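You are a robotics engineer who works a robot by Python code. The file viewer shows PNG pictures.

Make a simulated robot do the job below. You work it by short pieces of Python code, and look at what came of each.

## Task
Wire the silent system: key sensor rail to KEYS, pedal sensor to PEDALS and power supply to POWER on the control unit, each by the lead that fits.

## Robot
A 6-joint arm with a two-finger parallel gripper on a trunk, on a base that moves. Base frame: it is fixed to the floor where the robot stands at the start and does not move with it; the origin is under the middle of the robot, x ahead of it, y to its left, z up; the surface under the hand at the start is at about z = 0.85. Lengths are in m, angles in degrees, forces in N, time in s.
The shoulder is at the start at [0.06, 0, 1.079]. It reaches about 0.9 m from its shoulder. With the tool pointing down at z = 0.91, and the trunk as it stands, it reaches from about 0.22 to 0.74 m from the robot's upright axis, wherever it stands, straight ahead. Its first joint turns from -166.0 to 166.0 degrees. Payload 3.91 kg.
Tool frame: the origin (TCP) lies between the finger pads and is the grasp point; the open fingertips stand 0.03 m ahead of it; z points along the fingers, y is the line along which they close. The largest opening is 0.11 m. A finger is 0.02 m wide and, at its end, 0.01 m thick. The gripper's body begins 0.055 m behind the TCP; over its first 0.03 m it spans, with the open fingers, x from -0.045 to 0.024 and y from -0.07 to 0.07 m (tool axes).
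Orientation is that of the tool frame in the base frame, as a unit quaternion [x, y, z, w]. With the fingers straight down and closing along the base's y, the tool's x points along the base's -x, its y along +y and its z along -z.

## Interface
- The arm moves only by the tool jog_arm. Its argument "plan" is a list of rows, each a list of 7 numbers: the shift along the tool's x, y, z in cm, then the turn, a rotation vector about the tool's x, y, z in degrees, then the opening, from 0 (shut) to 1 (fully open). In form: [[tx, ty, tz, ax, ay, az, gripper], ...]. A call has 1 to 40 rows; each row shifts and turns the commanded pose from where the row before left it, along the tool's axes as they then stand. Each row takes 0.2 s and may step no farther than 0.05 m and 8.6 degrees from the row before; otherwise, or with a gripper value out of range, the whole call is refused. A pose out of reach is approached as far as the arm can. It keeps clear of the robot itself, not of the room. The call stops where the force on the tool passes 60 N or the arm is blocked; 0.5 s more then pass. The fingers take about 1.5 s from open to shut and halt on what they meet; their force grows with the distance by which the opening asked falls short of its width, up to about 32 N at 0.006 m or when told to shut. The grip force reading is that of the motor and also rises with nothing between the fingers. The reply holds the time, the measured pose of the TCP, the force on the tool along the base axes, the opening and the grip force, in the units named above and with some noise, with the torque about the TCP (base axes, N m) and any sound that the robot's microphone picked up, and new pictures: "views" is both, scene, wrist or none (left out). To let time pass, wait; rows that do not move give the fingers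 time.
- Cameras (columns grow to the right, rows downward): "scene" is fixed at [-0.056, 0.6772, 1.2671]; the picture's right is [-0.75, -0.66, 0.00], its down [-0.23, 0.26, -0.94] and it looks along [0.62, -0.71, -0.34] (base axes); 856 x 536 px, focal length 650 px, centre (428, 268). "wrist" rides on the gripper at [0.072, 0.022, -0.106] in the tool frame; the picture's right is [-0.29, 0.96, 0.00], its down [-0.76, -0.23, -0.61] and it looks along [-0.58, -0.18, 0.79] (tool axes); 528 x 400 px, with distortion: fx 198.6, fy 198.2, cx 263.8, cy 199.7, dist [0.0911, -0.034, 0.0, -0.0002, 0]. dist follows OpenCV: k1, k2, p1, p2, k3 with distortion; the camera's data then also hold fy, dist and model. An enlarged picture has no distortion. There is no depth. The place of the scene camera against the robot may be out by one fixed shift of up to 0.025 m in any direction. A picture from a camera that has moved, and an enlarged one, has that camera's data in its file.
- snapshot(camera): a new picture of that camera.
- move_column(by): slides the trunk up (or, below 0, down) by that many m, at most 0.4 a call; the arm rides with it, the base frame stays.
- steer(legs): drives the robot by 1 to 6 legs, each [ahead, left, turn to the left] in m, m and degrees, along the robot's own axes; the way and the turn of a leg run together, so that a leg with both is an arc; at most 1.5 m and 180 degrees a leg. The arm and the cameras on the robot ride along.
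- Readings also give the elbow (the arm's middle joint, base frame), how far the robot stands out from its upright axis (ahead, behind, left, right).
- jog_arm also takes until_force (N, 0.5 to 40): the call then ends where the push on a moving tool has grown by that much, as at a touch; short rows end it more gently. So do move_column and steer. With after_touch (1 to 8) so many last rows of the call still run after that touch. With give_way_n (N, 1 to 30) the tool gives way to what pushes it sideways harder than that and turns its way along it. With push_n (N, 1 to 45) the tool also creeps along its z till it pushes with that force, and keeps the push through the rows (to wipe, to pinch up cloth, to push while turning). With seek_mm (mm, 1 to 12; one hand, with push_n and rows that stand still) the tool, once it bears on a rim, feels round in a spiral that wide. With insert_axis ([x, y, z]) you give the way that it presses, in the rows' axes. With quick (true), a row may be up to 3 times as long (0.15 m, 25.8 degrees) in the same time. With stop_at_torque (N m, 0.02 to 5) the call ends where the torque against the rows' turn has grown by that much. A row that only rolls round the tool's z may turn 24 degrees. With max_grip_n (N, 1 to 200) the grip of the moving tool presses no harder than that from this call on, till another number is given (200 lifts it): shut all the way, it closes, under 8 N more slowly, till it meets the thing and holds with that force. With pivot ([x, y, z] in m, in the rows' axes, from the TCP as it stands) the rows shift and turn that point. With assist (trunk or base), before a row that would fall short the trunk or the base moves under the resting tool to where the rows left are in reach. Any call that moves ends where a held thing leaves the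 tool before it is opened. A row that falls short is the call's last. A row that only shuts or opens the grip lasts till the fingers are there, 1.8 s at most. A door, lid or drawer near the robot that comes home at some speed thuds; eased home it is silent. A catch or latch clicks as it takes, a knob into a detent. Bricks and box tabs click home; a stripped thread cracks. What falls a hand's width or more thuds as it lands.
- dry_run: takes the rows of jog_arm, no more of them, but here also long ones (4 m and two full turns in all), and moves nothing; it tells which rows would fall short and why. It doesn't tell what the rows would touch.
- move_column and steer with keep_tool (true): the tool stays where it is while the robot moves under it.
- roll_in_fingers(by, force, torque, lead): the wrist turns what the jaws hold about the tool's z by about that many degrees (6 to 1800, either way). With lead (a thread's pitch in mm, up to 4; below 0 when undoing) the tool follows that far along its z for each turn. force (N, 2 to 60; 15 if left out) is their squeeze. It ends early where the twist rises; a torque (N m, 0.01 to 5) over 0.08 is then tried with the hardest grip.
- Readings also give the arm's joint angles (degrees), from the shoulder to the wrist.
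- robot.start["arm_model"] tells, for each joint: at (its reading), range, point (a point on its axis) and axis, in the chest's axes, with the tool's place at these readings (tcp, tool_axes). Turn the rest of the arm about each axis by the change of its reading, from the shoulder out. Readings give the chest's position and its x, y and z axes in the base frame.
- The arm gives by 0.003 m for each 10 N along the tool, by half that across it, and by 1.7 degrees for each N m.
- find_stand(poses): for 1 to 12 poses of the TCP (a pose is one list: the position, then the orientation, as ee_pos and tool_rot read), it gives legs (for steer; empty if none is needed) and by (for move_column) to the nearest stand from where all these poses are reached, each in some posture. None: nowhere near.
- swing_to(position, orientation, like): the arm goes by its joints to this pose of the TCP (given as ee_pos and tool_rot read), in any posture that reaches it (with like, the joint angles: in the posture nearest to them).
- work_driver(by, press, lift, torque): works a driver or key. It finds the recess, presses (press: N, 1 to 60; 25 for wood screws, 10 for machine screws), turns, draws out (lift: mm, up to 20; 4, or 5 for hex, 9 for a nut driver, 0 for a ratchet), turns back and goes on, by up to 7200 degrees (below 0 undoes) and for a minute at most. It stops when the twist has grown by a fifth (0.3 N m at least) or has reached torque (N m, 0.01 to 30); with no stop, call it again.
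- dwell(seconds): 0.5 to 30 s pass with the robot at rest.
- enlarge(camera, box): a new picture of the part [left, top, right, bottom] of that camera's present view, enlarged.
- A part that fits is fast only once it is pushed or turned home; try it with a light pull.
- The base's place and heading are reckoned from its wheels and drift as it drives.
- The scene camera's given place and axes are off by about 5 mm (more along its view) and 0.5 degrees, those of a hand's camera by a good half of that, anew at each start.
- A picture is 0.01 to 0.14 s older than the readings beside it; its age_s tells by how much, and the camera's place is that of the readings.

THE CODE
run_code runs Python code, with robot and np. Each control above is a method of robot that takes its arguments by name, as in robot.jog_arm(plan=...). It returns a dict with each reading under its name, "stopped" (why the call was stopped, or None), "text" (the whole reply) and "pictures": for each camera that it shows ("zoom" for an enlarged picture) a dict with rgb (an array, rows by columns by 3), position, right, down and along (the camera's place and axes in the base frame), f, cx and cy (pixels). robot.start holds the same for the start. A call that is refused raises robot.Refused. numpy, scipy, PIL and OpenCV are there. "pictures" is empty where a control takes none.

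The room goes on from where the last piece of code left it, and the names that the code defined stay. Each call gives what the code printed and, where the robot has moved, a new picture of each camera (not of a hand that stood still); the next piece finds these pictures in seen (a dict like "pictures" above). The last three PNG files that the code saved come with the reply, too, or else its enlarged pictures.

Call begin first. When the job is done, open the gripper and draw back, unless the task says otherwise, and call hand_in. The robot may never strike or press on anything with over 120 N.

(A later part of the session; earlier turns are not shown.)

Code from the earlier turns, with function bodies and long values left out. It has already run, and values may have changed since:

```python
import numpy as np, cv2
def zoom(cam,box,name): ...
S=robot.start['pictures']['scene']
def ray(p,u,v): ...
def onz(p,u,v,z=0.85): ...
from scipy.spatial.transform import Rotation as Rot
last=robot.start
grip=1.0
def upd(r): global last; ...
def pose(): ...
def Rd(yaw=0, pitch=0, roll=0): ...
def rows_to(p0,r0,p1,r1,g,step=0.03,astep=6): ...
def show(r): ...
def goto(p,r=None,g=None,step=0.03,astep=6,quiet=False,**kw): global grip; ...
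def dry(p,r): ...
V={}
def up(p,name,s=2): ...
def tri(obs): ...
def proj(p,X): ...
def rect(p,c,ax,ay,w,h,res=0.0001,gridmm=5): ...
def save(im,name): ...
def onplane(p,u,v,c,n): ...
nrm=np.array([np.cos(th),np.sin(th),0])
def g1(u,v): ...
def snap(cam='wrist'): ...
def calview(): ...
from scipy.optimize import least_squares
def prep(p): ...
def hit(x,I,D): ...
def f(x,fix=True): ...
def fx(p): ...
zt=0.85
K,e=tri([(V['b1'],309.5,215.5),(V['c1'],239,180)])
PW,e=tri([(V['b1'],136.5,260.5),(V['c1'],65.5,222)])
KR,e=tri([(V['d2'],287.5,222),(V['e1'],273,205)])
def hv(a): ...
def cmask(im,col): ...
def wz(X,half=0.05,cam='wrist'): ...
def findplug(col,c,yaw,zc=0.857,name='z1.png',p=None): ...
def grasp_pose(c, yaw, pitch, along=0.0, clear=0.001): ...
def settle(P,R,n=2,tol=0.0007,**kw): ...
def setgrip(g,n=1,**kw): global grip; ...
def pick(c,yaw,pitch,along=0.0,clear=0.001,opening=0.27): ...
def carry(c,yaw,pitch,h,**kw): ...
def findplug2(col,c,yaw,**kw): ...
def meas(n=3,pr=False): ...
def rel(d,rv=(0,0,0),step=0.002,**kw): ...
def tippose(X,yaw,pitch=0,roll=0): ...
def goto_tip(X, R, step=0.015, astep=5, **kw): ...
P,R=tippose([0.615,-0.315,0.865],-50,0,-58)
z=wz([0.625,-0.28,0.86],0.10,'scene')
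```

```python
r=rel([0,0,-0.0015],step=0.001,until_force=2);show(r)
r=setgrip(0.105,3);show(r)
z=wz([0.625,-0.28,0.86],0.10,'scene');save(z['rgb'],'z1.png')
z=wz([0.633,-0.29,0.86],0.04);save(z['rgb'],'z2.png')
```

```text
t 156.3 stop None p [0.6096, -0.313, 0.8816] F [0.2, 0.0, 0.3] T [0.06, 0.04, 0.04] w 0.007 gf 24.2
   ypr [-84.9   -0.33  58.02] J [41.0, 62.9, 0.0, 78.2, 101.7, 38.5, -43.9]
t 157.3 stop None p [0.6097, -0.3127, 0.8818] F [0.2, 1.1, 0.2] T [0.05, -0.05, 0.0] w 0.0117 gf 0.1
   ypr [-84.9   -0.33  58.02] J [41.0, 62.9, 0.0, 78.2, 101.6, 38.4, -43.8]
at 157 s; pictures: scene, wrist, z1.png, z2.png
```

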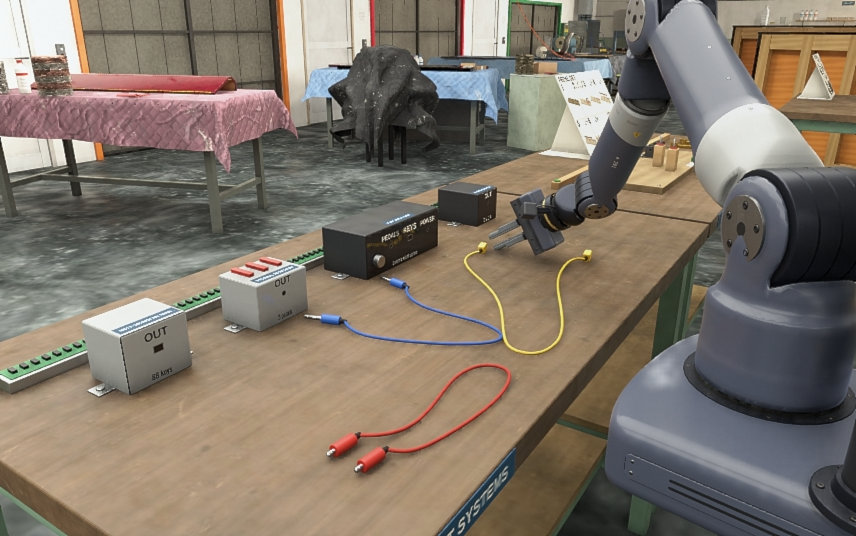

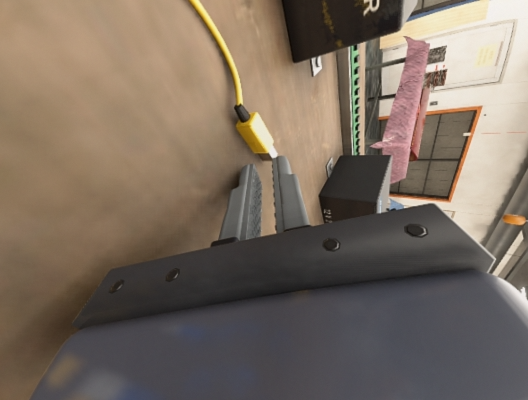

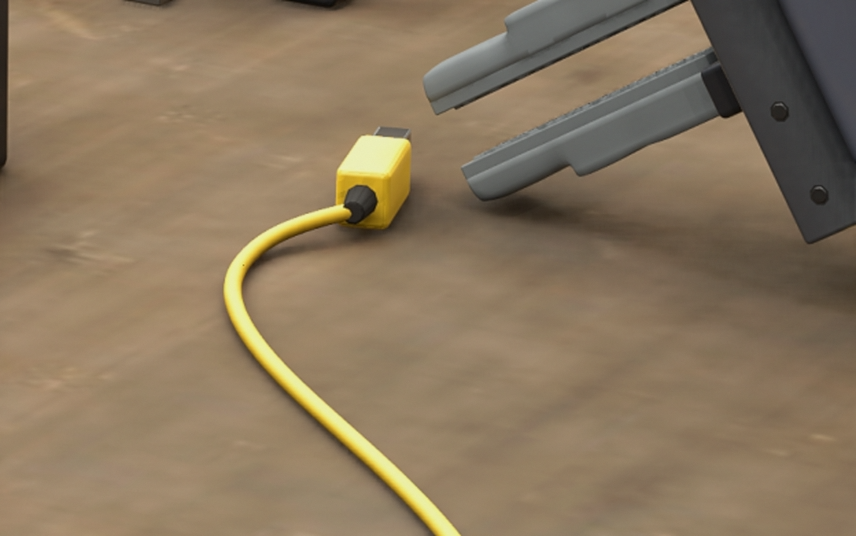

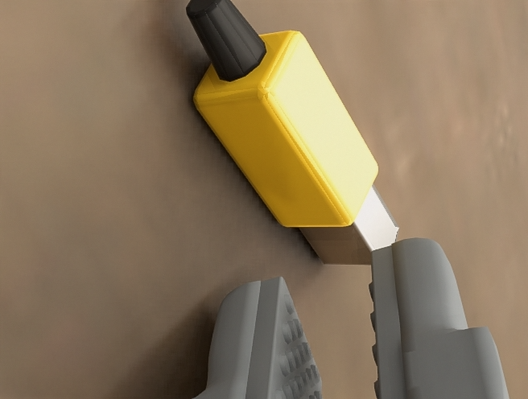

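```python
r=rel([-0.02,0,0.07],step=0.015)
r=goto_tip([0.60,-0.28,0.97],Rd(-40,20,0),step=0.02)
def Rins(phi,rho,theta,yaw=8):
    return Rot.from_euler('ZYX',[yaw,theta,rho],degrees=True)*Rd(0,phi)
def drypath(poses):
    p0,r0=pose();rows=[]
    for P,R in poses:
        rows+=rows_to(p0,r0,np.array(P,float),R,grip,0.12,20);p0,r0=np.array(P,float),R
    print(len(rows),robot.dry_run(plan=rows)['text'])
for nm,Sk in [('KR',KR),('K',K)]:
  for rho in [88,-88]:
    for phi in [45,30]:
        R=Rins(phi,rho,7);X=Sk-0.02*nrm
        print(nm,rho,phi,end=': ')
        drypath([(X-0.08*nrm+[0,0,0.08],Rd(8,phi)),(X-0.08*nrm+[0,0,0.08],R),(X-R.apply([0,0,0.03]),R)])
# scene camera shift from the sockets
obs=[(KR,158.3,348.2),(K,409.6,238.3)]
for X,u,v in obs: print(proj(S,X),u,v)
```

```text
t 162.0 stop None p [0.5924, -0.2748, 0.997] F [0.3, -0.4, 0.7] T [-0.01, 0.01, 0.01] w 0.0117 gf 0.1
   ypr [-40.32 -19.99   0.35] J [25.7, 45.0, 0.0, 69.7, -6.5, 46.0, 18.4]
   tip [ 0.6003 -0.2813  0.9688]
KR 88 45: 12 would fall short: row 8, 9, 10, 11, 12 (row 8: joint 6 at its end (1 is at the shoulder); short by 0.002 m and 6.0 degrees; another posture of the arm reaches the last pose; with assist the robot looks for a place from which the rows are in reach)
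KR 88 30: 12 every row is in reach
KR -88 45: 12 every row is in reach
KR -88 30: 12 would fall short: row 12 (row 12: joint 3 at its end (1 is at the shoulder); short by 0.018 m and 0.0 degrees; the last pose is in reach with the trunk moved by -0.1 m; with assist the robot looks for a place from which the rows are in reach)
K 88 45: 9 every row is in reach
K 88 30: 9 every row is in reach
K -88 45: 9 would fall short: row 5, 6, 7, 8, 9 (row 5: joint 6 at its end (1 is at the shoulder); short by 0.001 m and 11.0 degrees; another posture of the arm reaches the last pose; with assist the robot looks for a place from which the rows are in reach)
K -88 30: 9 every row is in reach
[[151.7462 365.866 ]] 158.3 348.2
[[408.8734 247.5118]] 409.6 238.3
at 162 s; pictures: scene, wrist
```

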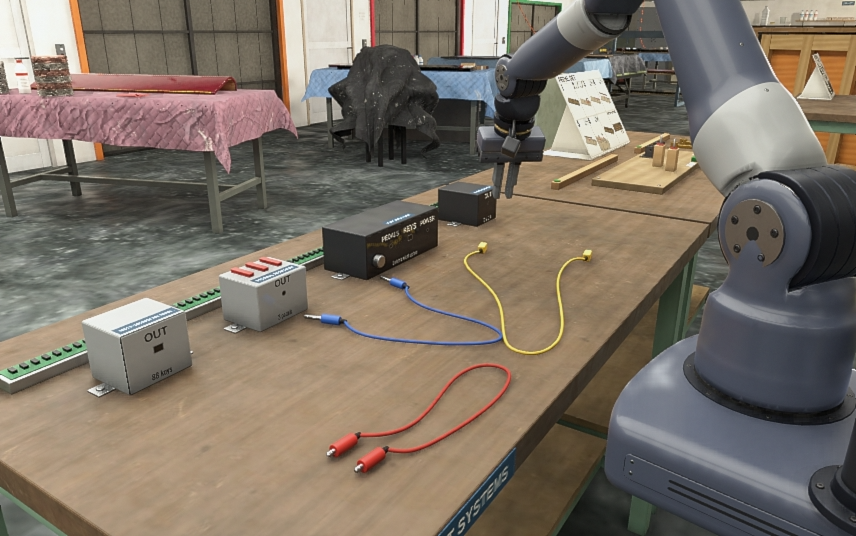

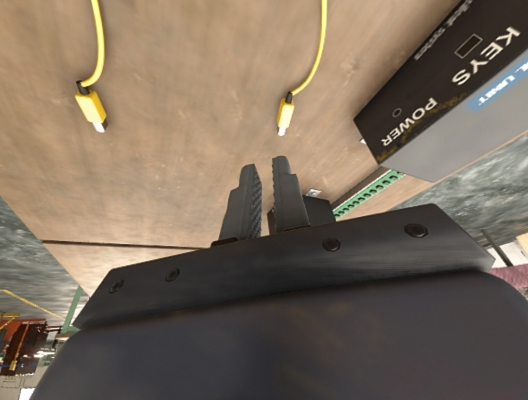

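```python
AM=robot.start['arm_model'];q0=np.array(AM['at']);idx=[0,1,3,4,5,6];chest=np.array([0.001,0,1.0798])
def fk(q,full=False):
    Rr=np.eye(3);t=np.zeros(3);pts=[]
    for i in idx:
        a=np.array(AM['axis'][i]);p=np.array(AM['point'][i]);pts.append(Rr@p+t+chest)
        Ri=Rot.from_rotvec(a/np.linalg.norm(a)*np.radians(q[i]-q0[i])).as_matrix()
        t=t+Rr@(p-Ri@p);Rr=Rr@Ri
    P=Rr@np.array(AM['tcp'])+t+chest;R=Rot.from_matrix(Rr@np.array(AM['tool_axes']).T)
    return (P,R,pts) if full else (P,R)
def ik(P,R,q):
    q=np.array(q,float)
    def f(x):
        qq=q.copy();qq[idx]=x;p,r=fk(qq);return np.r_[(p-P)*5,(r*R.inv()).as_rotvec()]
    s=least_squares(f,q[idx],method='lm');qq=q.copy();qq[idx]=s.x;return qq,np.linalg.norm(s.fun)
def jpath(poses,q=None,start=None,pr=True):
    q=np.array(last['joint angles']) if q is None else q
    p0,r0=fk(q);out=[]
    for P,R in poses:
        rv=(r0.inv()*R).as_rotvec();n=int(max(2,np.linalg.norm(P-p0)/0.03,np.degrees(np.linalg.norm(rv))/5))
        qs=[q]
        for i in range(1,n+1):
            q,e=ik(p0+(P-p0)*i/n,r0*Rot.from_rotvec(rv*i/n),q);qs.append(q)
        qs=np.array(qs)
        if pr: print(q.round(0),'err %.3f'%e,'maxstep',abs(np.diff(qs,axis=0)).max().round(0),'max|j5,j6,j7|',abs(qs[:,4:]).max(0).round(0),'min|j6|',abs(qs[:,5]).min().round(0))
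        p0,r0=P,R
    return q
print(fk(last['joint angles'])[0],last['ee_pos'])
for nm,Sk in [('KR',KR),('K',K)]:
  for rho in [88,-88]:
    for phi in [45,35]:
        R=Rins(phi,rho,7);X=Sk-0.02*nrm
        print(nm,rho,phi)
        jpath([(X-0.08*nrm+[0,0,0.08],Rd(8,phi)),(X-0.08*nrm+[0,0,0.08],R),(X-R.apply([0,0,0.03]),R)])
V['s1']=zoom('scene',[130,275,310,385],'z1.png')
V['s2']=zoom('scene',[375,190,505,265],'z2.png')
V['s3']=zoom('scene',[310,410,430,485],'z3.png')
```

```text
[ 0.5915 -0.2738  0.9984] [0.5924, -0.2748, 0.997]
KR 88 45
[-46.  46.   0.  83. -66.  28.  92.] err 0.000 maxstep 7.0 max|j5,j6,j7| [66. 46. 92.] min|j6| 21.0
[ -29.   56.    0.   97. -208.   59.  286.] err 0.000 maxstep 49.0 max|j5,j6,j7| [211.  59. 286.] min|j6| 6.0
[ -24.   70.    0.   83. -214.   60.  289.] err 0.000 maxstep 5.0 max|j5,j6,j7| [214.  60. 289.] min|j6| 59.0
KR 88 35
[-44.  46.   0.  78. -38.  33.  64.] err 0.000 maxstep 4.0 max|j5,j6,j7| [38. 46. 65.] min|j6| 27.0
[-25.  57.   0.  93. 136.  62. -65.] err 0.000 maxstep 34.0 max|j5,j6,j7| [136.  62.  68.] min|j6| 9.0
[-20.  72.   0.  77. 130.  63. -62.] err 0.000 maxstep 6.0 max|j5,j6,j7| [136.  63.  65.] min|j6| 62.0
KR -88 45
[-46.  46.   0.  83. -66.  28.  92.] err 0.000 maxstep 7.0 max|j5,j6,j7| [66. 46. 92.] min|j6| 21.0
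[-57.  71.   0.  57. -82.  89.  34.] err 0.000 maxstep 5.0 max|j5,j6,j7| [82. 89. 92.] min|j6| 28.0
[-54.  89.   0.  32. -84.  88.  27.] err 0.000 maxstep 10.0 max|j5,j6,j7| [84. 89. 34.] min|j6| 88.0
KR -88 35
[-44.  46.   0.  78. -38.  33.  64.] err 0.000 maxstep 4.0 max|j5,j6,j7| [38. 46. 65.] min|j6| 27.0
[-56.  76.   0.  45. -78.  99.  28.] err 0.000 maxstep 5.0 max|j5,j6,j7| [78. 99. 64.] min|j6| 33.0
[-54. 101.   0.   4. -81.  99.  12.] err 0.000 maxstep 20.0 max|j5,j6,j7| [81. 99. 28.] min|j6| 98.0
K 88 45
[ 24.  43.   0.  90.  72.  23. -95.] err 0.000 maxstep 16.0 max|j5,j6,j7| [72. 46. 95.] min|j6| 20.0
[ 37.  67.   0.  67.  85.  86. -40.] err 0.000 maxstep 6.0 max|j5,j6,j7| [85. 86. 95.] min|j6| 23.0
[ 35.  83.   0.  45.  86.  84. -35.] err 0.000 maxstep 8.0 max|j5,j6,j7| [86. 86. 40.] min|j6| 84.0
K 88 35
[ 23.  43.   0.  84.  39.  28. -62.] err 0.000 maxstep 10.0 max|j5,j6,j7| [39. 46. 62.] min|j6| 27.0
[ 37.  71.   0.  57.  79.  95. -34.] err 0.000 maxstep 5.0 max|j5,j6,j7| [79. 95. 62.] min|j6| 28.0
[ 34.  90.   0.  29.  81.  94. -25.] err 0.000 maxstep 11.0 max|j5,j6,j7| [81. 95. 34.] min|j6| 94.0
K -88 45
[ 24.  43.   0.  90.  72.  23. -95.] err 0.000 maxstep 16.0 max|j5,j6,j7| [72. 46. 95.] min|j6| 20.0
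[   6.   55.    0.  100.  215.   62. -288.] err 0.000 maxstep 53.0 max|j5,j6,j7| [219.  62. 288.] min|j6| 5.0
[   2.   69.    0.   85.  220.   63. -290.] err 0.000 maxstep 5.0 max|j5,j6,j7| [220.  63. 290.] min|j6| 62.0
K -88 35
[ 23.  43.   0.  84.  39.  28. -62.] err 0.000 maxstep 10.0 max|j5,j6,j7| [39. 46. 62.] min|j6| 27.0
[   2.   57.    0.   96. -129.   65.   64.] err 0.000 maxstep 30.0 max|j5,j6,j7| [129.  65.  66.] min|j6| 10.0
[  -2.   71.    0.   79. -124.   66.   61.] err 0.000 maxstep 6.0 max|j5,j6,j7| [129.  66.  64.] min|j6| 65.0
at 162 s; pictures: z1.png, z2.png, z3.png
```

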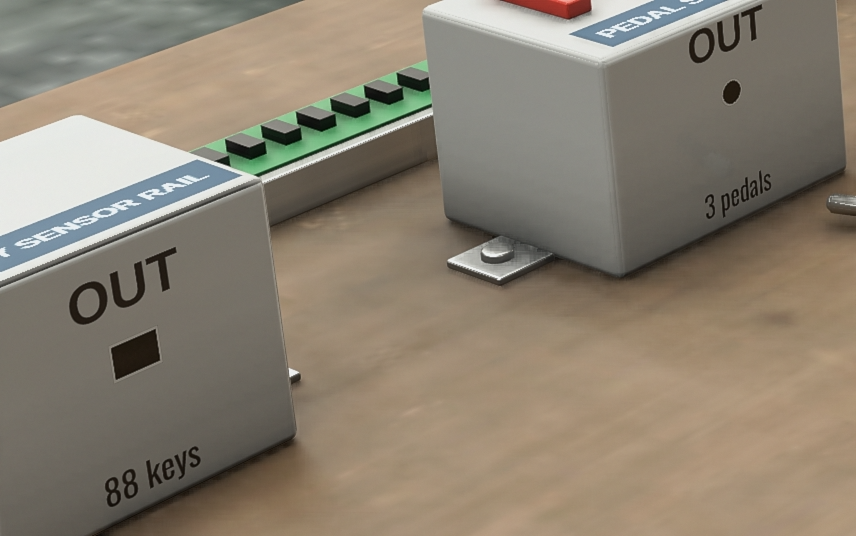

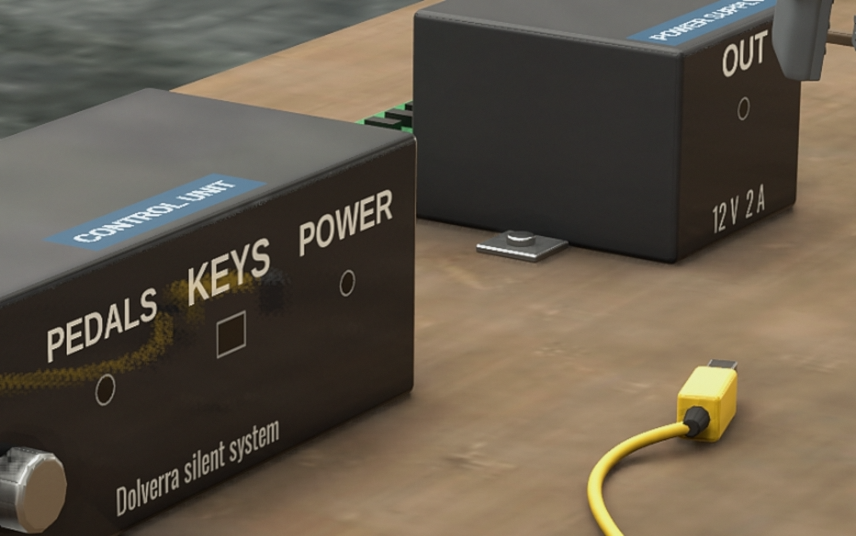

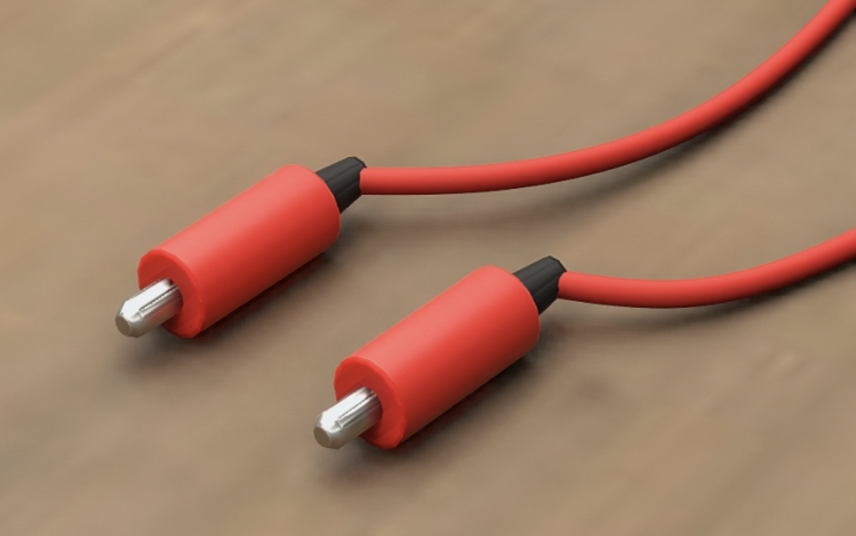

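```python
PD=onplane(V['c1'],429.5,135,K,nrm);PS=onplane(V['d1'],248,220.5,K,nrm);PO=onplane(V['c2'],228,237,K,nrm)
print(PD,PS,PO)
r1t=onz(V['f1'],376,286,0.857);r2t=onz(V['f1'],361,69,0.857);print(r1t,r2t)
SO=[(V['s1'],135.5,354.5,KR),(V['s1'],731.5,92,PS),(V['s2'],105.5,389,PD),(V['s2'],231,333.5,K),(V['s2'],347,283,PW),(V['s2'],744,108.5,PO),(V['s3'],124,326,r1t),(V['s3'],322,438,r2t),(V['sy'],578,334,onz(V['ay'],319,45,0.857))]
def fs(p,x):
    q=dict(p);R=Rot.from_rotvec(x[3:6]).as_matrix()
    q['position']=S['position']+x[:3]
    for k in ['right','down','along']: q[k]=R@p[k]
    q['fixed']=True
    return q
def f(x):
    out=[]
    for p,u,v,X in SO:
        q=fs(p,x); out+=list((proj(q,X)[0]-[u,v])/q['f']*np.linalg.norm(X-q['position'])*1000)
    return np.r_[out,np.degrees(x[3:])/0.5*0.7]
ss=least_squares(f,np.zeros(6),loss='soft_l1');SX=ss.x
print(SX[:3],np.degrees(SX[3:]),f(SX).round(1))
_fx=fx
def fx(p):
    if p.get('fixed'): return p
    if np.linalg.norm(p['position']-S['position'])<0.01: return fs(p,SX)
    return _fx(p)
R=Rins(40,88,7)
poses=[(np.array([0.60,-0.20,1.0]),Rd(8,25)),(np.array([0.60,-0.20,1.0]),Rins(40,45,0)),(np.array([0.60,-0.20,1.0]),R),(np.array([0.56,0.36,1.0]),R),(np.array([0.56,0.36,0.895]),R)]
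jpath(poses);drypath(poses)
```

```text
[ 0.707  -0.0923  0.8945] [0.6702 0.17   0.8938] [ 0.7582 -0.4561  0.8943]
[0.3676 0.3485 0.857 ] [0.3286 0.3469 0.857 ]
[-0.0092  0.0174 -0.0095] [-0.0464  0.3131 -0.0621] [-0.   0.1 -0.2  0.7 -0.6  0.1 -0.2 -0.   0.2 -0.4  0.4 -0.3  0.1 -0.4
  0.2 -0.3  0.1  0.6 -0.1  0.4 -0.1]
[ 25.  42.   0.  77.  20.  42. -46.] err 0.000 maxstep 7.0 max|j5,j6,j7| [20. 46. 46.] min|j6| 40.0
[ 38.  53.   0.  70.  64.  69. -60.] err 0.000 maxstep 7.0 max|j5,j6,j7| [64. 69. 60.] min|j6| 42.0
[ 41.  67.   0.  61.  80.  94. -34.] err 0.000 maxstep 4.0 max|j5,j6,j7| [80. 94. 60.] min|j6| 69.0
[-25.  54.   0.  93. 140.  57. -65.] err 0.000 maxstep 6.0 max|j5,j6,j7| [140.  94.  65.] min|j6| 57.0
[-25.  69.   0.  88. 143.  65. -72.] err 0.000 maxstep 5.0 max|j5,j6,j7| [143.  65.  72.] min|j6| 57.0
15 every row is in reach
at 162 s; pictures: scene, wrist
```

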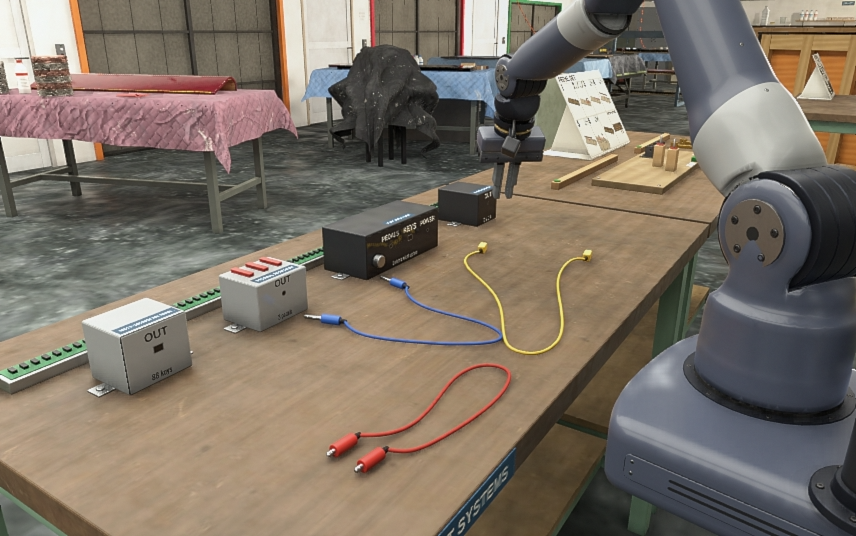

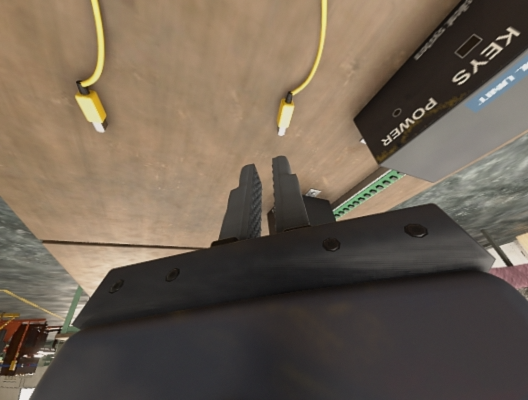

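```python
grip=0.11
for P,R in poses[:4]:
    r=goto(P,R,quiet=True,step=0.025,astep=5)
r=goto([0.57,0.36,0.935],R,step=0.01,until_force=4)
z=wz([0.50,0.28,0.90],0.2,'scene');save(z['rgb'],'z1.png')
```

```text
t 178.9 stop None p [0.5666, 0.3599, 0.9324] F [-1.0, -0.3, -0.7] T [0.0, 0.01, -0.02] w 0.0117 gf 0.1
   ypr [-31.95   4.21  84.07] J [-25.0, 63.8, 0.0, 89.1, 141.5, 62.1, -69.2]
at 179 s; pictures: scene, wrist, z1.png
```

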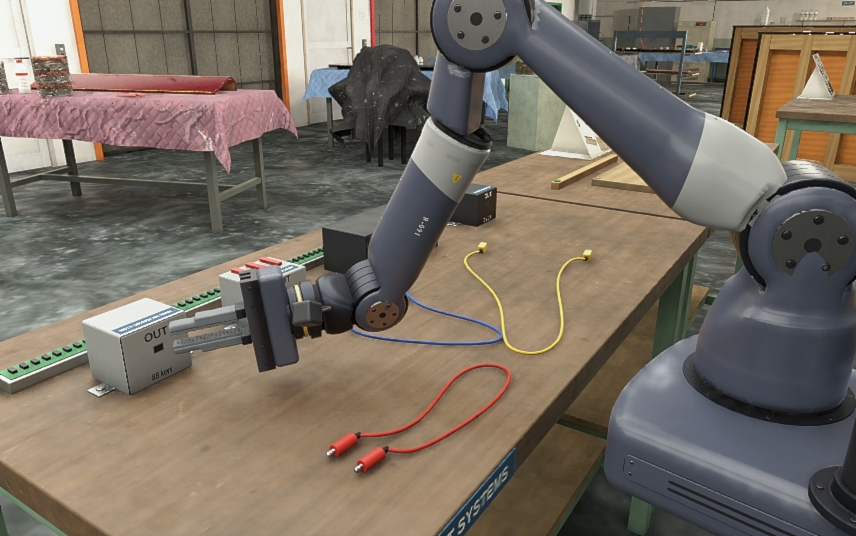

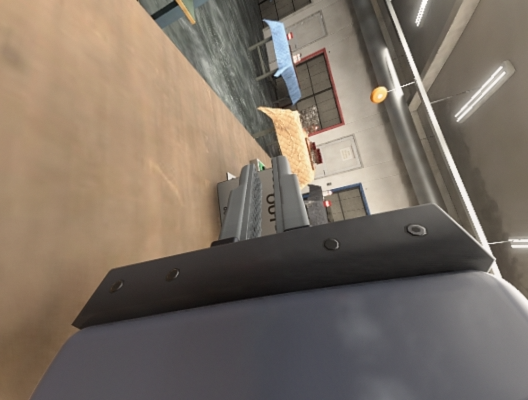

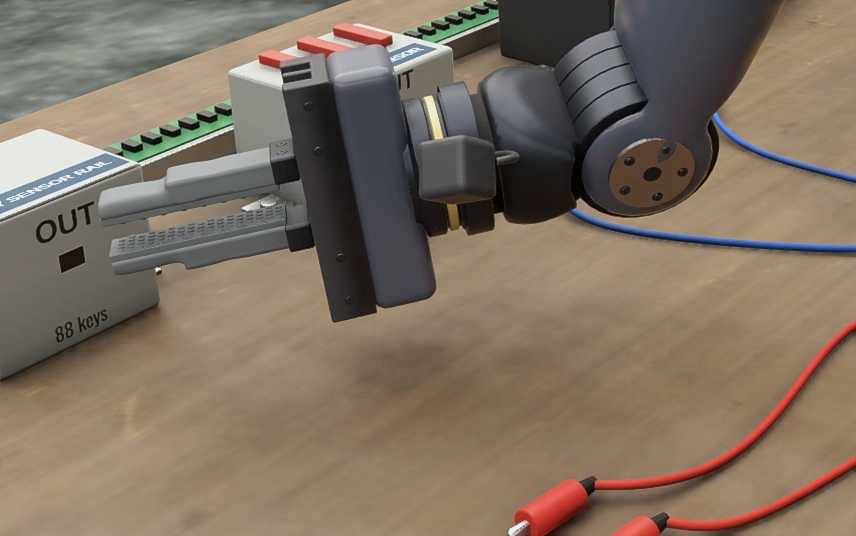

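```python
r=goto([0.57,0.36,0.912],R,step=0.003,until_force=2.5)
if not r['stopped']:
    r=goto([0.57,0.36,0.885],R,step=0.001,until_force=2.5)
p,q=pose();print('tip',p+q.apply([0,0,0.03]))
for x in [-0.024,0.024]:
    print('corner',x,p+q.apply([x,-0.053,-0.058]))
z=wz([0.52,0.30,0.88],0.14,'scene');save(z['rgb'],'z1.png')
r=rel([0,0,0.02],step=0.005)
```

```text
t 180.7 stop None p [0.5698, 0.3605, 0.9135] F [0.7, 0.5, 1.0] T [0.0, 0.03, -0.01] w 0.0117 gf 0.0
   ypr [-31.95   4.21  84.07] J [-24.6, 66.7, 0.0, 87.3, 141.6, 63.1, -69.9]
t 184.1 stop stopped in row 15: the force on the tool changed by as much as was asked; the commanded pose now lies on the row's line, as far along as the tool got p [0.5716, 0.3603, 0.901] F [-0.4, -0.3, 0.2] T [-0.07, 0.03, 0.02] w 0.0117 gf 0.1
   ypr [-32.57   4.24  83.94] J [-24.9, 68.5, 0.0, 86.3, 142.6, 63.3, -70.7]
tip [0.5875 0.3856 0.8978]
corner -0.024 [0.5548 0.296  0.8528]
corner 0.024 [0.5145 0.3217 0.8563]
at 185 s; pictures: scene, wrist, z1.png
```

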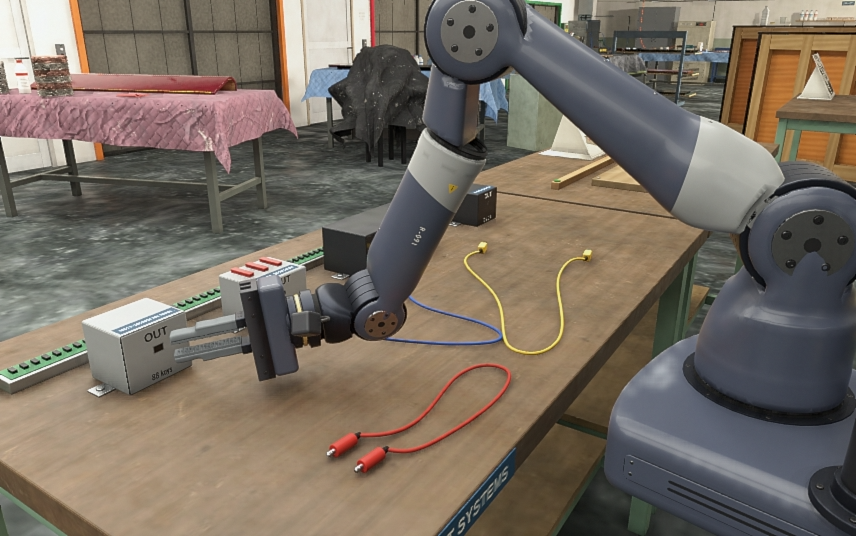

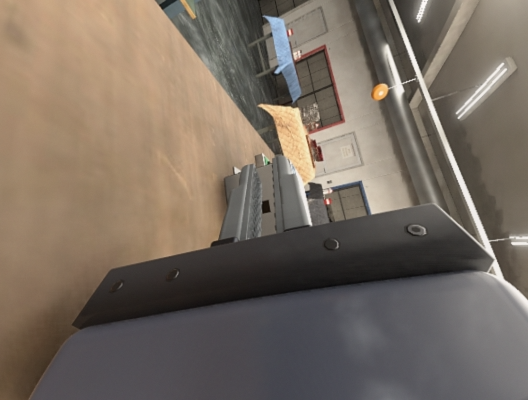

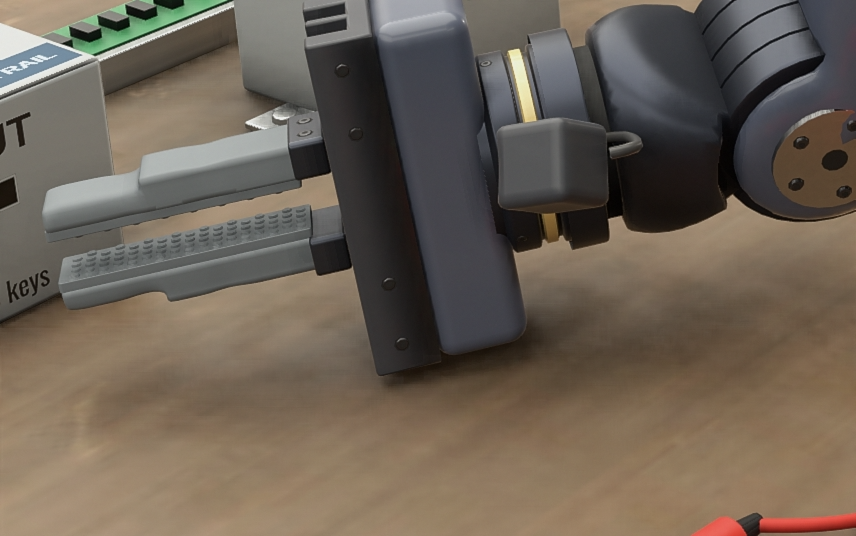

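```python
R=Rins(40,88,7)
r=goto([0.56,0.36,1.0],R,quiet=True,step=0.02)
for P,Rr in poses[2::-1]:
    r=goto(P,Rr,quiet=True,step=0.025,astep=5)
y1g=onz(fx(V['s2']),709,402,0.857);print(y1g)
r=carry(y1g,-60,15,0.045,step=0.02,g=0.4)
cy1,yy1,p=findplug2('yellow',y1g,-60)
```

```text
[ 0.6449 -0.2852  0.857 ]
t 200.4 stop None p [0.6411, -0.2784, 0.9271] F [0.1, -0.2, 0.1] T [-0.04, 0.01, -0.03] w 0.044 gf 0.1
   ypr [-60.13 -14.64  -0.29] J [22.7, 60.7, 0.0, 52.0, -11.0, 56.1, 42.7]
yellow centre [ 0.6461 -0.2873  0.857 ] yaw -64.6 size mm 31.7 14.4
at 200 s; pictures: scene, wrist, z1.png
```

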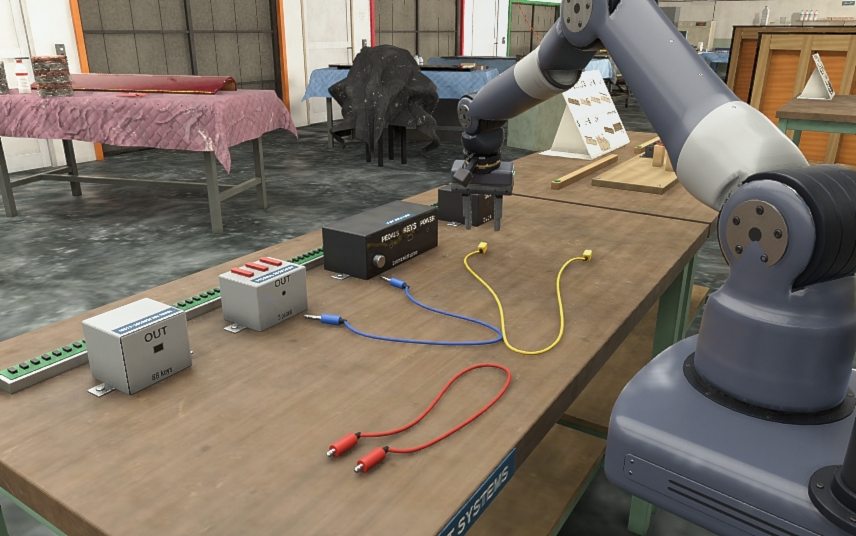

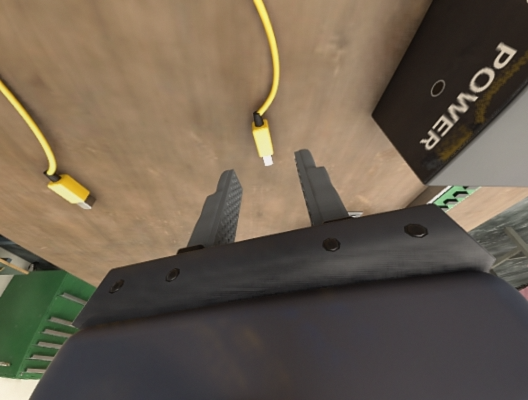

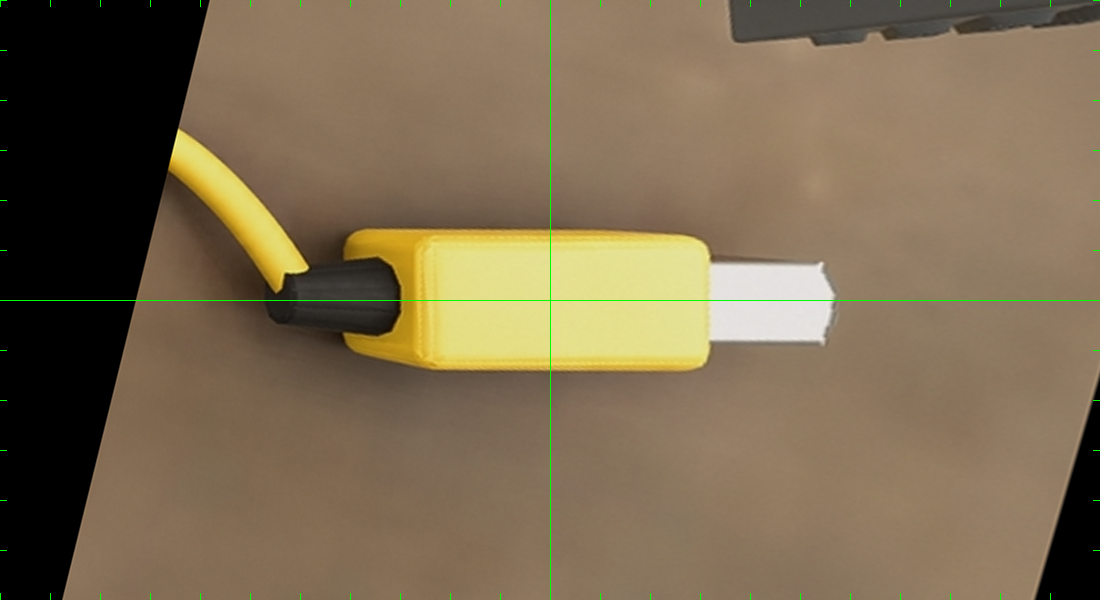

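```python
cy1=cy1-0.00225*hv(yy1)
import itertools
BODY=np.array(list(itertools.product([-0.026,0.026],[-0.055,0.055],[-0.055,-0.105])))
CAM=np.array([0.072,0.022,-0.106])+np.array(list(itertools.product([-0.015,0.03],[-0.02,0.02],[-0.03,0.015])))
def clearance(P,R):
    for nm,B in [('body',BODY),('cam',CAM)]:
        X=P+R.apply(B); print(nm,'to face',round(float((-(X-K)@nrm).min()),4),'to bench',round(float(X[:,2].min()-zt),4),end='; ')
    print()
def leanpose(c,yaw,phi,alpha,along,clear=0.0008,w=0.019):
    R=Rins(phi,-alpha,0,yaw); al=np.radians(alpha)
    a=hv(yaw);l=hv(yaw+90);upv=np.array([0,0,1.])*np.cos(al)+l*np.sin(al)
    mid=np.array([c[0],c[1],zt+(0.014+clear+0.011*np.sin(al))/2])+along*a   # on the mid-plane
    # rear corner of the fingertips' mid-plane = mid - s*upv
    s=(mid[2]-zt-clear-(w/2+0.011)*np.sin(al))/np.cos(al)
    corner=mid-s*upv
    return corner-R.apply([0.01,0,0.03]),R,upv
P,R,upv=leanpose(cy1,yy1,40,15,-0.004)
clearance(P,R);jpath([(P+upv*0.03,R),(P,R)])
print(P,P+R.apply([0.01,0.0205,0.03]),P+R.apply([-0.01,0,0.03])-cy1)
```

```text
body to face 0.0256 to bench 0.0448; cam to face 0.0698 to bench 0.0276; 
[ 13.  64.   0.  57. -51.  54.  76.] err 0.000 maxstep 8.0 max|j5,j6,j7| [51. 56. 76.] min|j6| 52.0
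[ 13.  66.   0.  59. -53.  51.  80.] err 0.000 maxstep 2.0 max|j5,j6,j7| [53. 54. 80.] min|j6| 51.0
[ 0.6447 -0.2682  0.8845] [ 0.6607 -0.2735  0.8508] [ 0.0072 -0.0091  0.0115]
at 200 s; pictures: none, as the robot has not moved
```

```python
def settle(P,R,n=3,tol=0.0008):
    for i in range(n+1):
        upd(robot.dwell(seconds=0.5)); p,q=pose()
        e=np.array(P)-p; ea=np.degrees((R*q.inv()).as_rotvec())
        if (np.linalg.norm(e)<tol and np.linalg.norm(ea)<0.45) or i==n: break
        rel(e*0.65,ea*0.65)
    print('settle',i,'err mm',(e*1000).round(1),'deg',ea.round(2))
r=goto(P+upv*0.04,R,g=0.2,step=0.015,astep=4,quiet=True)
r=goto(P+upv*0.018,R,step=0.008,quiet=True)
settle(P+upv*0.018,R)
r=rel(-upv*0.012,step=0.002,until_force=3)
settle(P+upv*0.005,R)
r=rel(-upv*0.0055,step=0.001,until_force=2.5);show(r)
print(P)
z=wz(cy1,0.045);save(z['rgb'],'z1.png');V['pre']=z
z=wz(cy1,0.05,'scene');save(z['rgb'],'z2.png')
```

```text
settle 3 err mm [ 1.8 -0.  -0.1] deg [ 0.25 -0.2   0.22]
settle 3 err mm [-0.7 -1.3  0.6] deg [-0.21  0.18 -0.29]
t 214.1 stop None p [0.6456, -0.267, 0.8846] F [-0.6, 1.8, 0.2] T [0.0, 0.02, 0.0] w 0.0217 gf 0.1
   ypr [-52.33 -38.33 -18.93] J [13.2, 66.0, 0.0, 59.0, -53.2, 50.9, 79.4]
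[ 0.6447 -0.2682  0.8845]
at 214 s; pictures: scene, wrist, z1.png, z2.png
```

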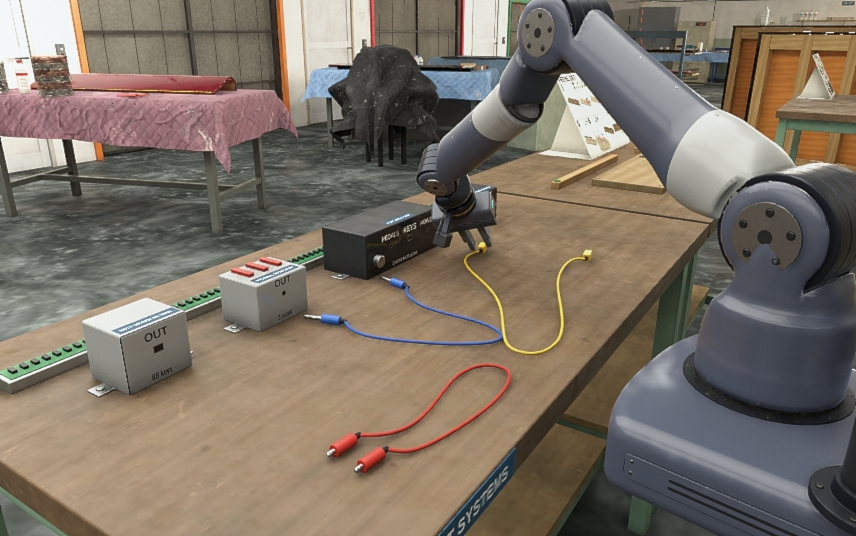

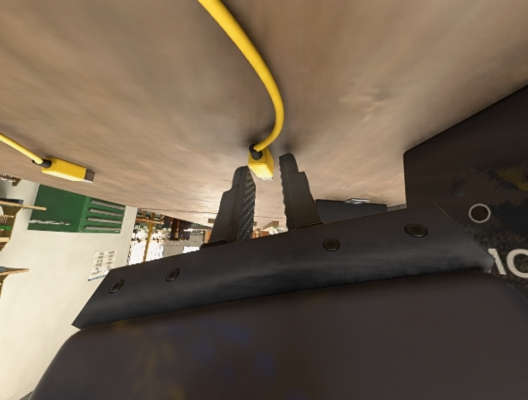

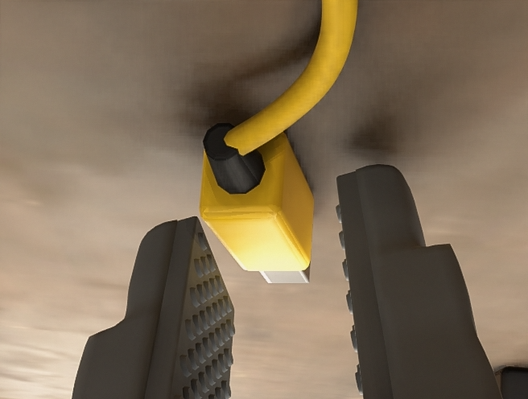

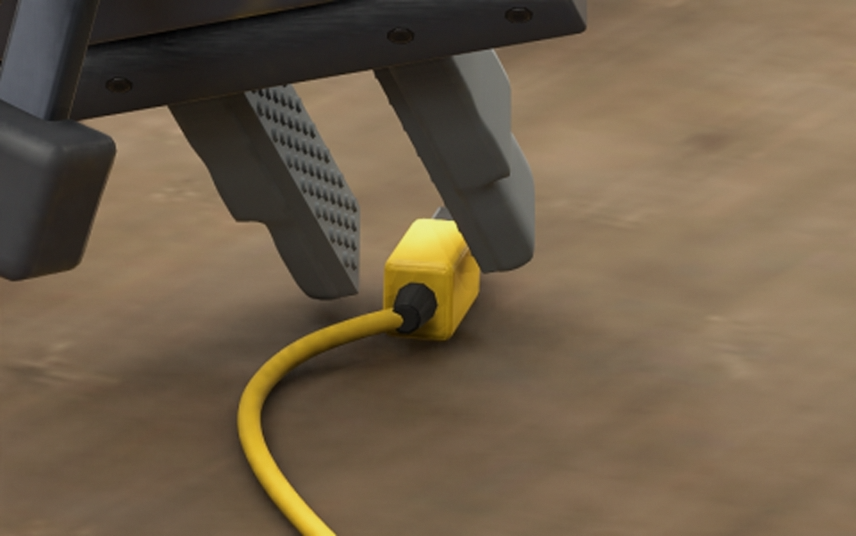

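```python
r=rel(0.0025*hv(yy1-90),step=0.001,until_force=2.5);show(r)
r=rel([0,0,-0.003],step=0.0005,until_force=2);show(r)
z=wz(cy1,0.045);save(z['rgb'],'z1.png');V['pre']=z;Ppre,Rpre=pose()
r=setgrip(0.0,5,max_grip_n=25);show(r)
z=wz(cy1,0.045);save(z['rgb'],'z2.png')
z=wz(cy1,0.05,'scene');save(z['rgb'],'z3.png')
```

```text
t 215.2 stop None p [0.6436, -0.2679, 0.884] F [-0.3, 0.3, -0.2] T [0.03, -0.01, 0.03] w 0.0217 gf 0.1
   ypr [-52.33 -38.42 -18.87] J [13.3, 65.9, 0.0, 59.4, -53.5, 50.6, 79.7]
t 217.1 stop stopped in row 7: the force on the tool changed by as much as was asked; the commanded pose now lies on the row's line, as far along as the tool got p [0.6427, -0.2688, 0.8832] F [0.2, 0.4, 0.5] T [-0.01, -0.03, -0.03] w 0.0217 gf 0.2
   ypr [-52.33 -38.42 -18.87] J [13.3, 65.8, 0.0, 59.7, -53.7, 50.5, 80.0]
t 218.7 stop None p [0.6435, -0.2691, 0.8856] F [0.7, -0.4, 3.5] T [-0.1, -0.02, -0.02] w 0.0122 gf 19.0
   ypr [-52.22 -38.69 -19.2 ] J [13.2, 65.8, 0.0, 59.6, -54.1, 50.7, 80.2]
at 219 s; pictures: scene, wrist, z1.png, z2.png, z3.png
```

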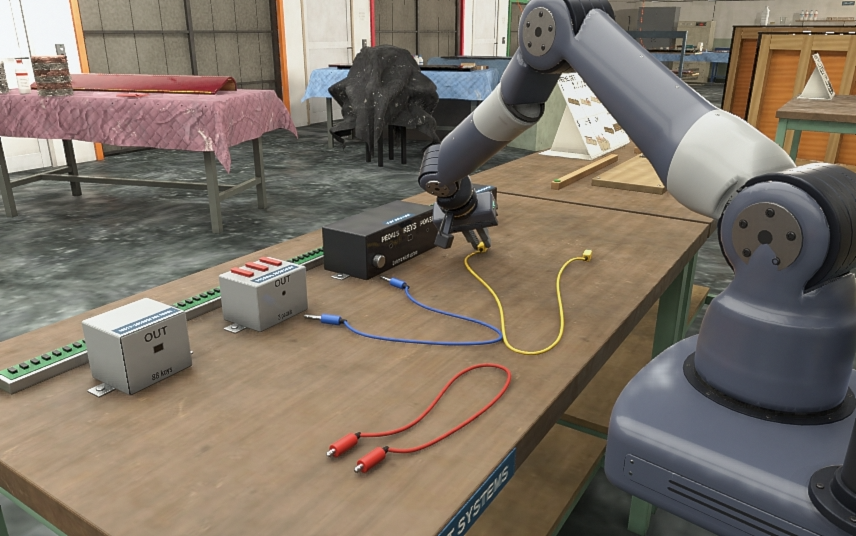

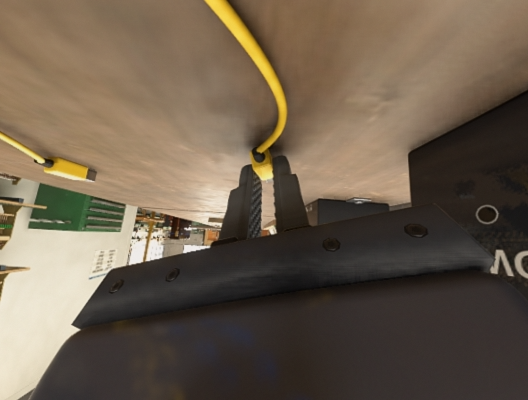

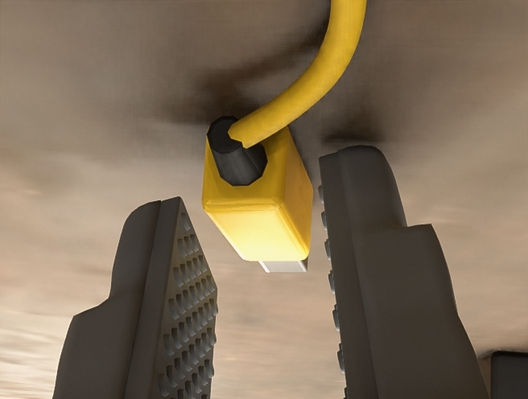

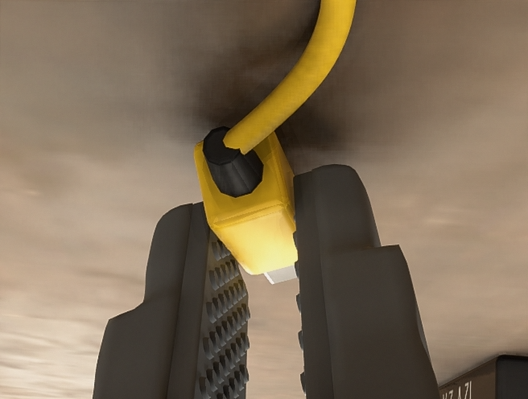

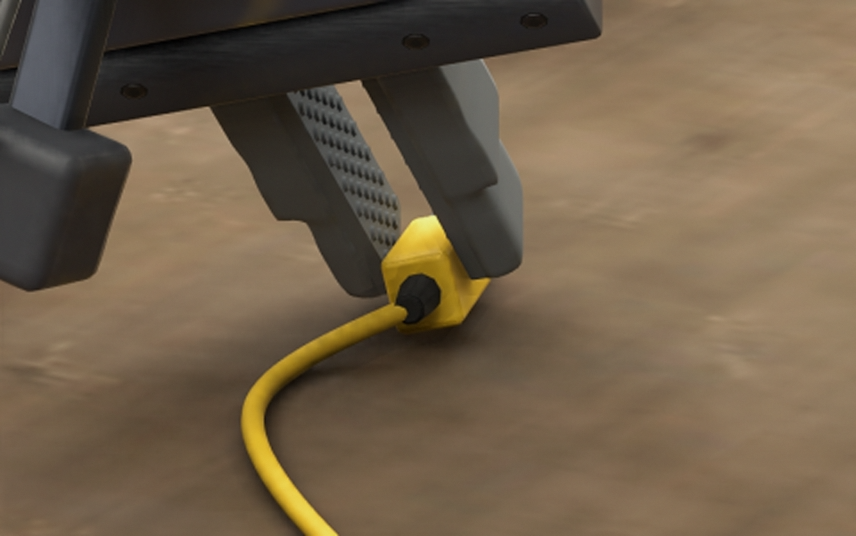

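```python
r=rel([0,0,0.002],step=0.001)
r=goto_tip(pose()[0]+pose()[1].apply([0,0,0.03]),Rins(40,0,0,yy1),astep=3)
r=setgrip(0.22,3)
r=rel([0,0,0.02],step=0.01)
r=carry(cy1,yy1,15,0.04,step=0.015,astep=4,quiet=True,g=0.3)
cy1,yy1,p=findplug2('yellow',cy1,yy1)
```

```text
t 220.9 stop None p [0.6371, -0.2716, 0.8864] F [0.5, 1.0, -0.9] T [0.02, 0.0, -0.01] w 0.0122 gf 19.4
   ypr [-64.76 -39.71  -0.44] J [16.3, 60.9, 0.0, 68.9, -56.5, 35.4, 91.9]
   tip [ 0.6451 -0.289   0.8633]
yellow centre [ 0.6432 -0.2872  0.857 ] yaw -64.6 size mm 31.9 15.3
at 225 s; pictures: scene, wrist, z1.png
```

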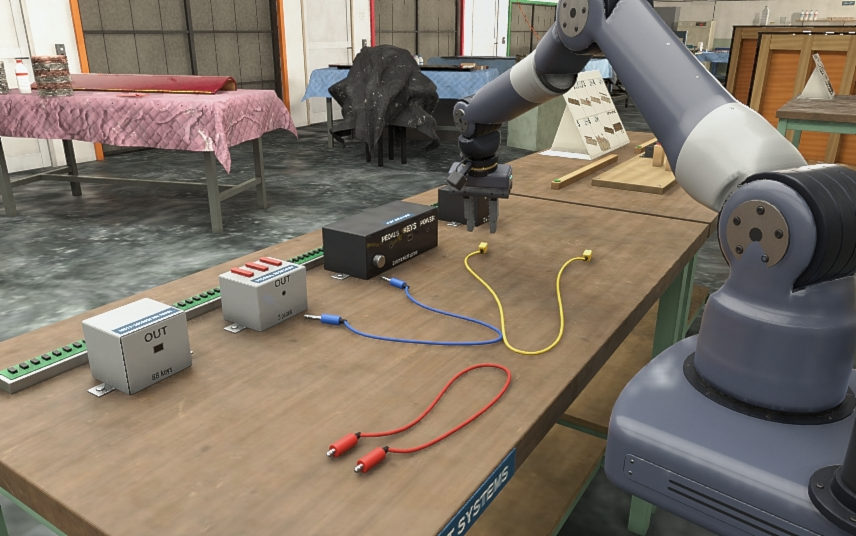

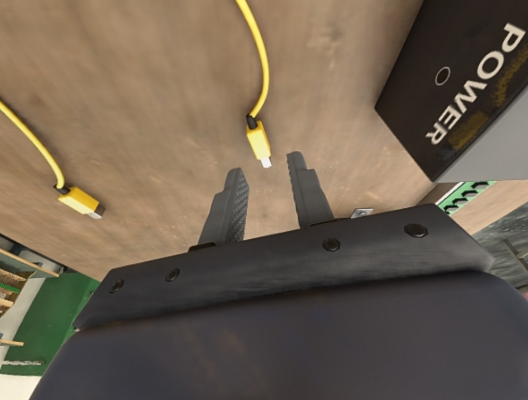

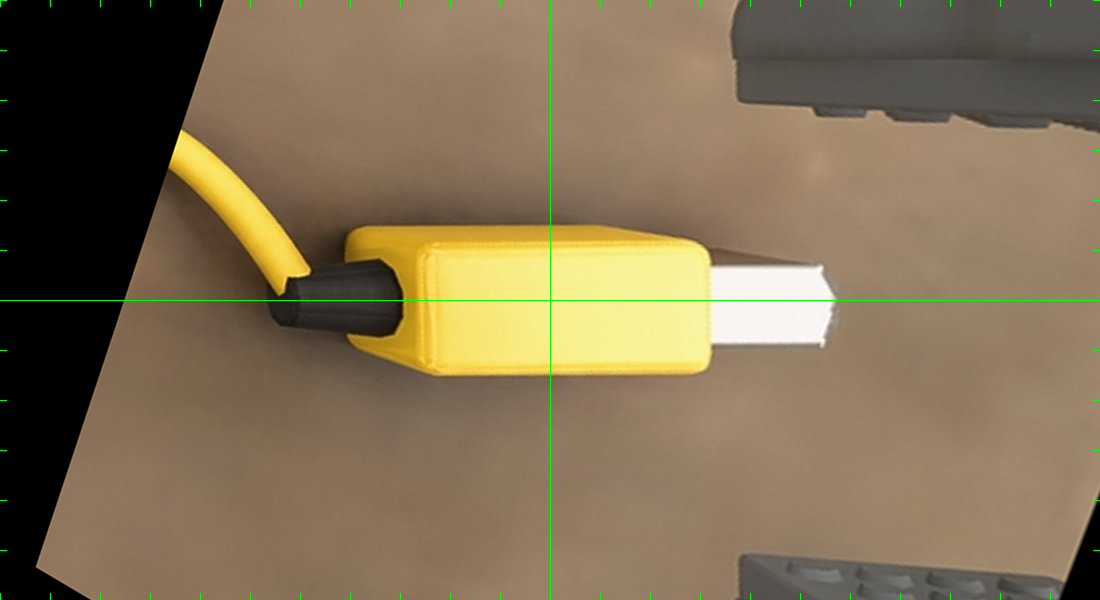

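```python
cy1=cy1-0.0022*hv(yy1)
def pick2(c,yaw,phi,along,opening=0.22,force=200):
    P,R,upv=leanpose(c,yaw,phi,0,along,clear=0.0005)
    clearance(P,R)
    goto(P+[0,0,0.035],R,g=opening,step=0.015,astep=4,quiet=True)
    goto(P+[0,0,0.018],R,step=0.008,quiet=True)
    settle(P+[0,0,0.018],R,n=2)
    r=rel([0,0,-0.013],step=0.002,until_force=3)
    settle(P+[0,0,0.004],R,n=2)
    r=rel([0,0,-0.0065],step=0.0007,until_force=2);show(r)
    r=rel([0,0,0.0005],step=0.0005)
    r=setgrip(0.0,5,max_grip_n=force);show(r)
    p,q=pose();print('target',P)
    ct=q.inv().apply(np.array([c[0],c[1],0.857])-p);print('centre in tool',ct)
    ct[1]=0
    return ct
ct=pick2(cy1,yy1,48,-0.002)
z=wz(cy1,0.045);save(z['rgb'],'z1.png')
z=wz(cy1,0.05,'scene');save(z['rgb'],'z2.png')
```

```text
body to face 0.0507 to bench 0.0455; cam to face 0.0877 to bench 0.0131; 
settle 2 err mm [ 0.6 -0.4 -1.5] deg [ 0.08 -0.02 -0.03]
settle 2 err mm [ 1.1  0.3 -0.4] deg [ 0.08 -0.02 -0.03]
t 237.2 stop None p [0.634, -0.2676, 0.877] F [0.0, 0.1, 0.6] T [0.04, -0.03, 0.03] w 0.0246 gf 0.5
   ypr [-64.56 -48.07  -0.07] J [14.4, 62.5, 0.0, 72.6, -76.5, 36.0, 112.3]
t 239.1 stop None p [0.6345, -0.2676, 0.8771] F [2.5, 0.1, 2.5] T [-0.03, -0.09, 0.03] w 0.0117 gf 32.3
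   ypr [-64.56 -47.68  -0.17] J [14.4, 62.5, 0.0, 72.3, -75.8, 36.0, 111.6]
target [ 0.6347 -0.2693  0.878 ]
centre in tool [ 0.0019 -0.0005  0.0278]
at 239 s; pictures: scene, wrist, z1.png, z2.png
```

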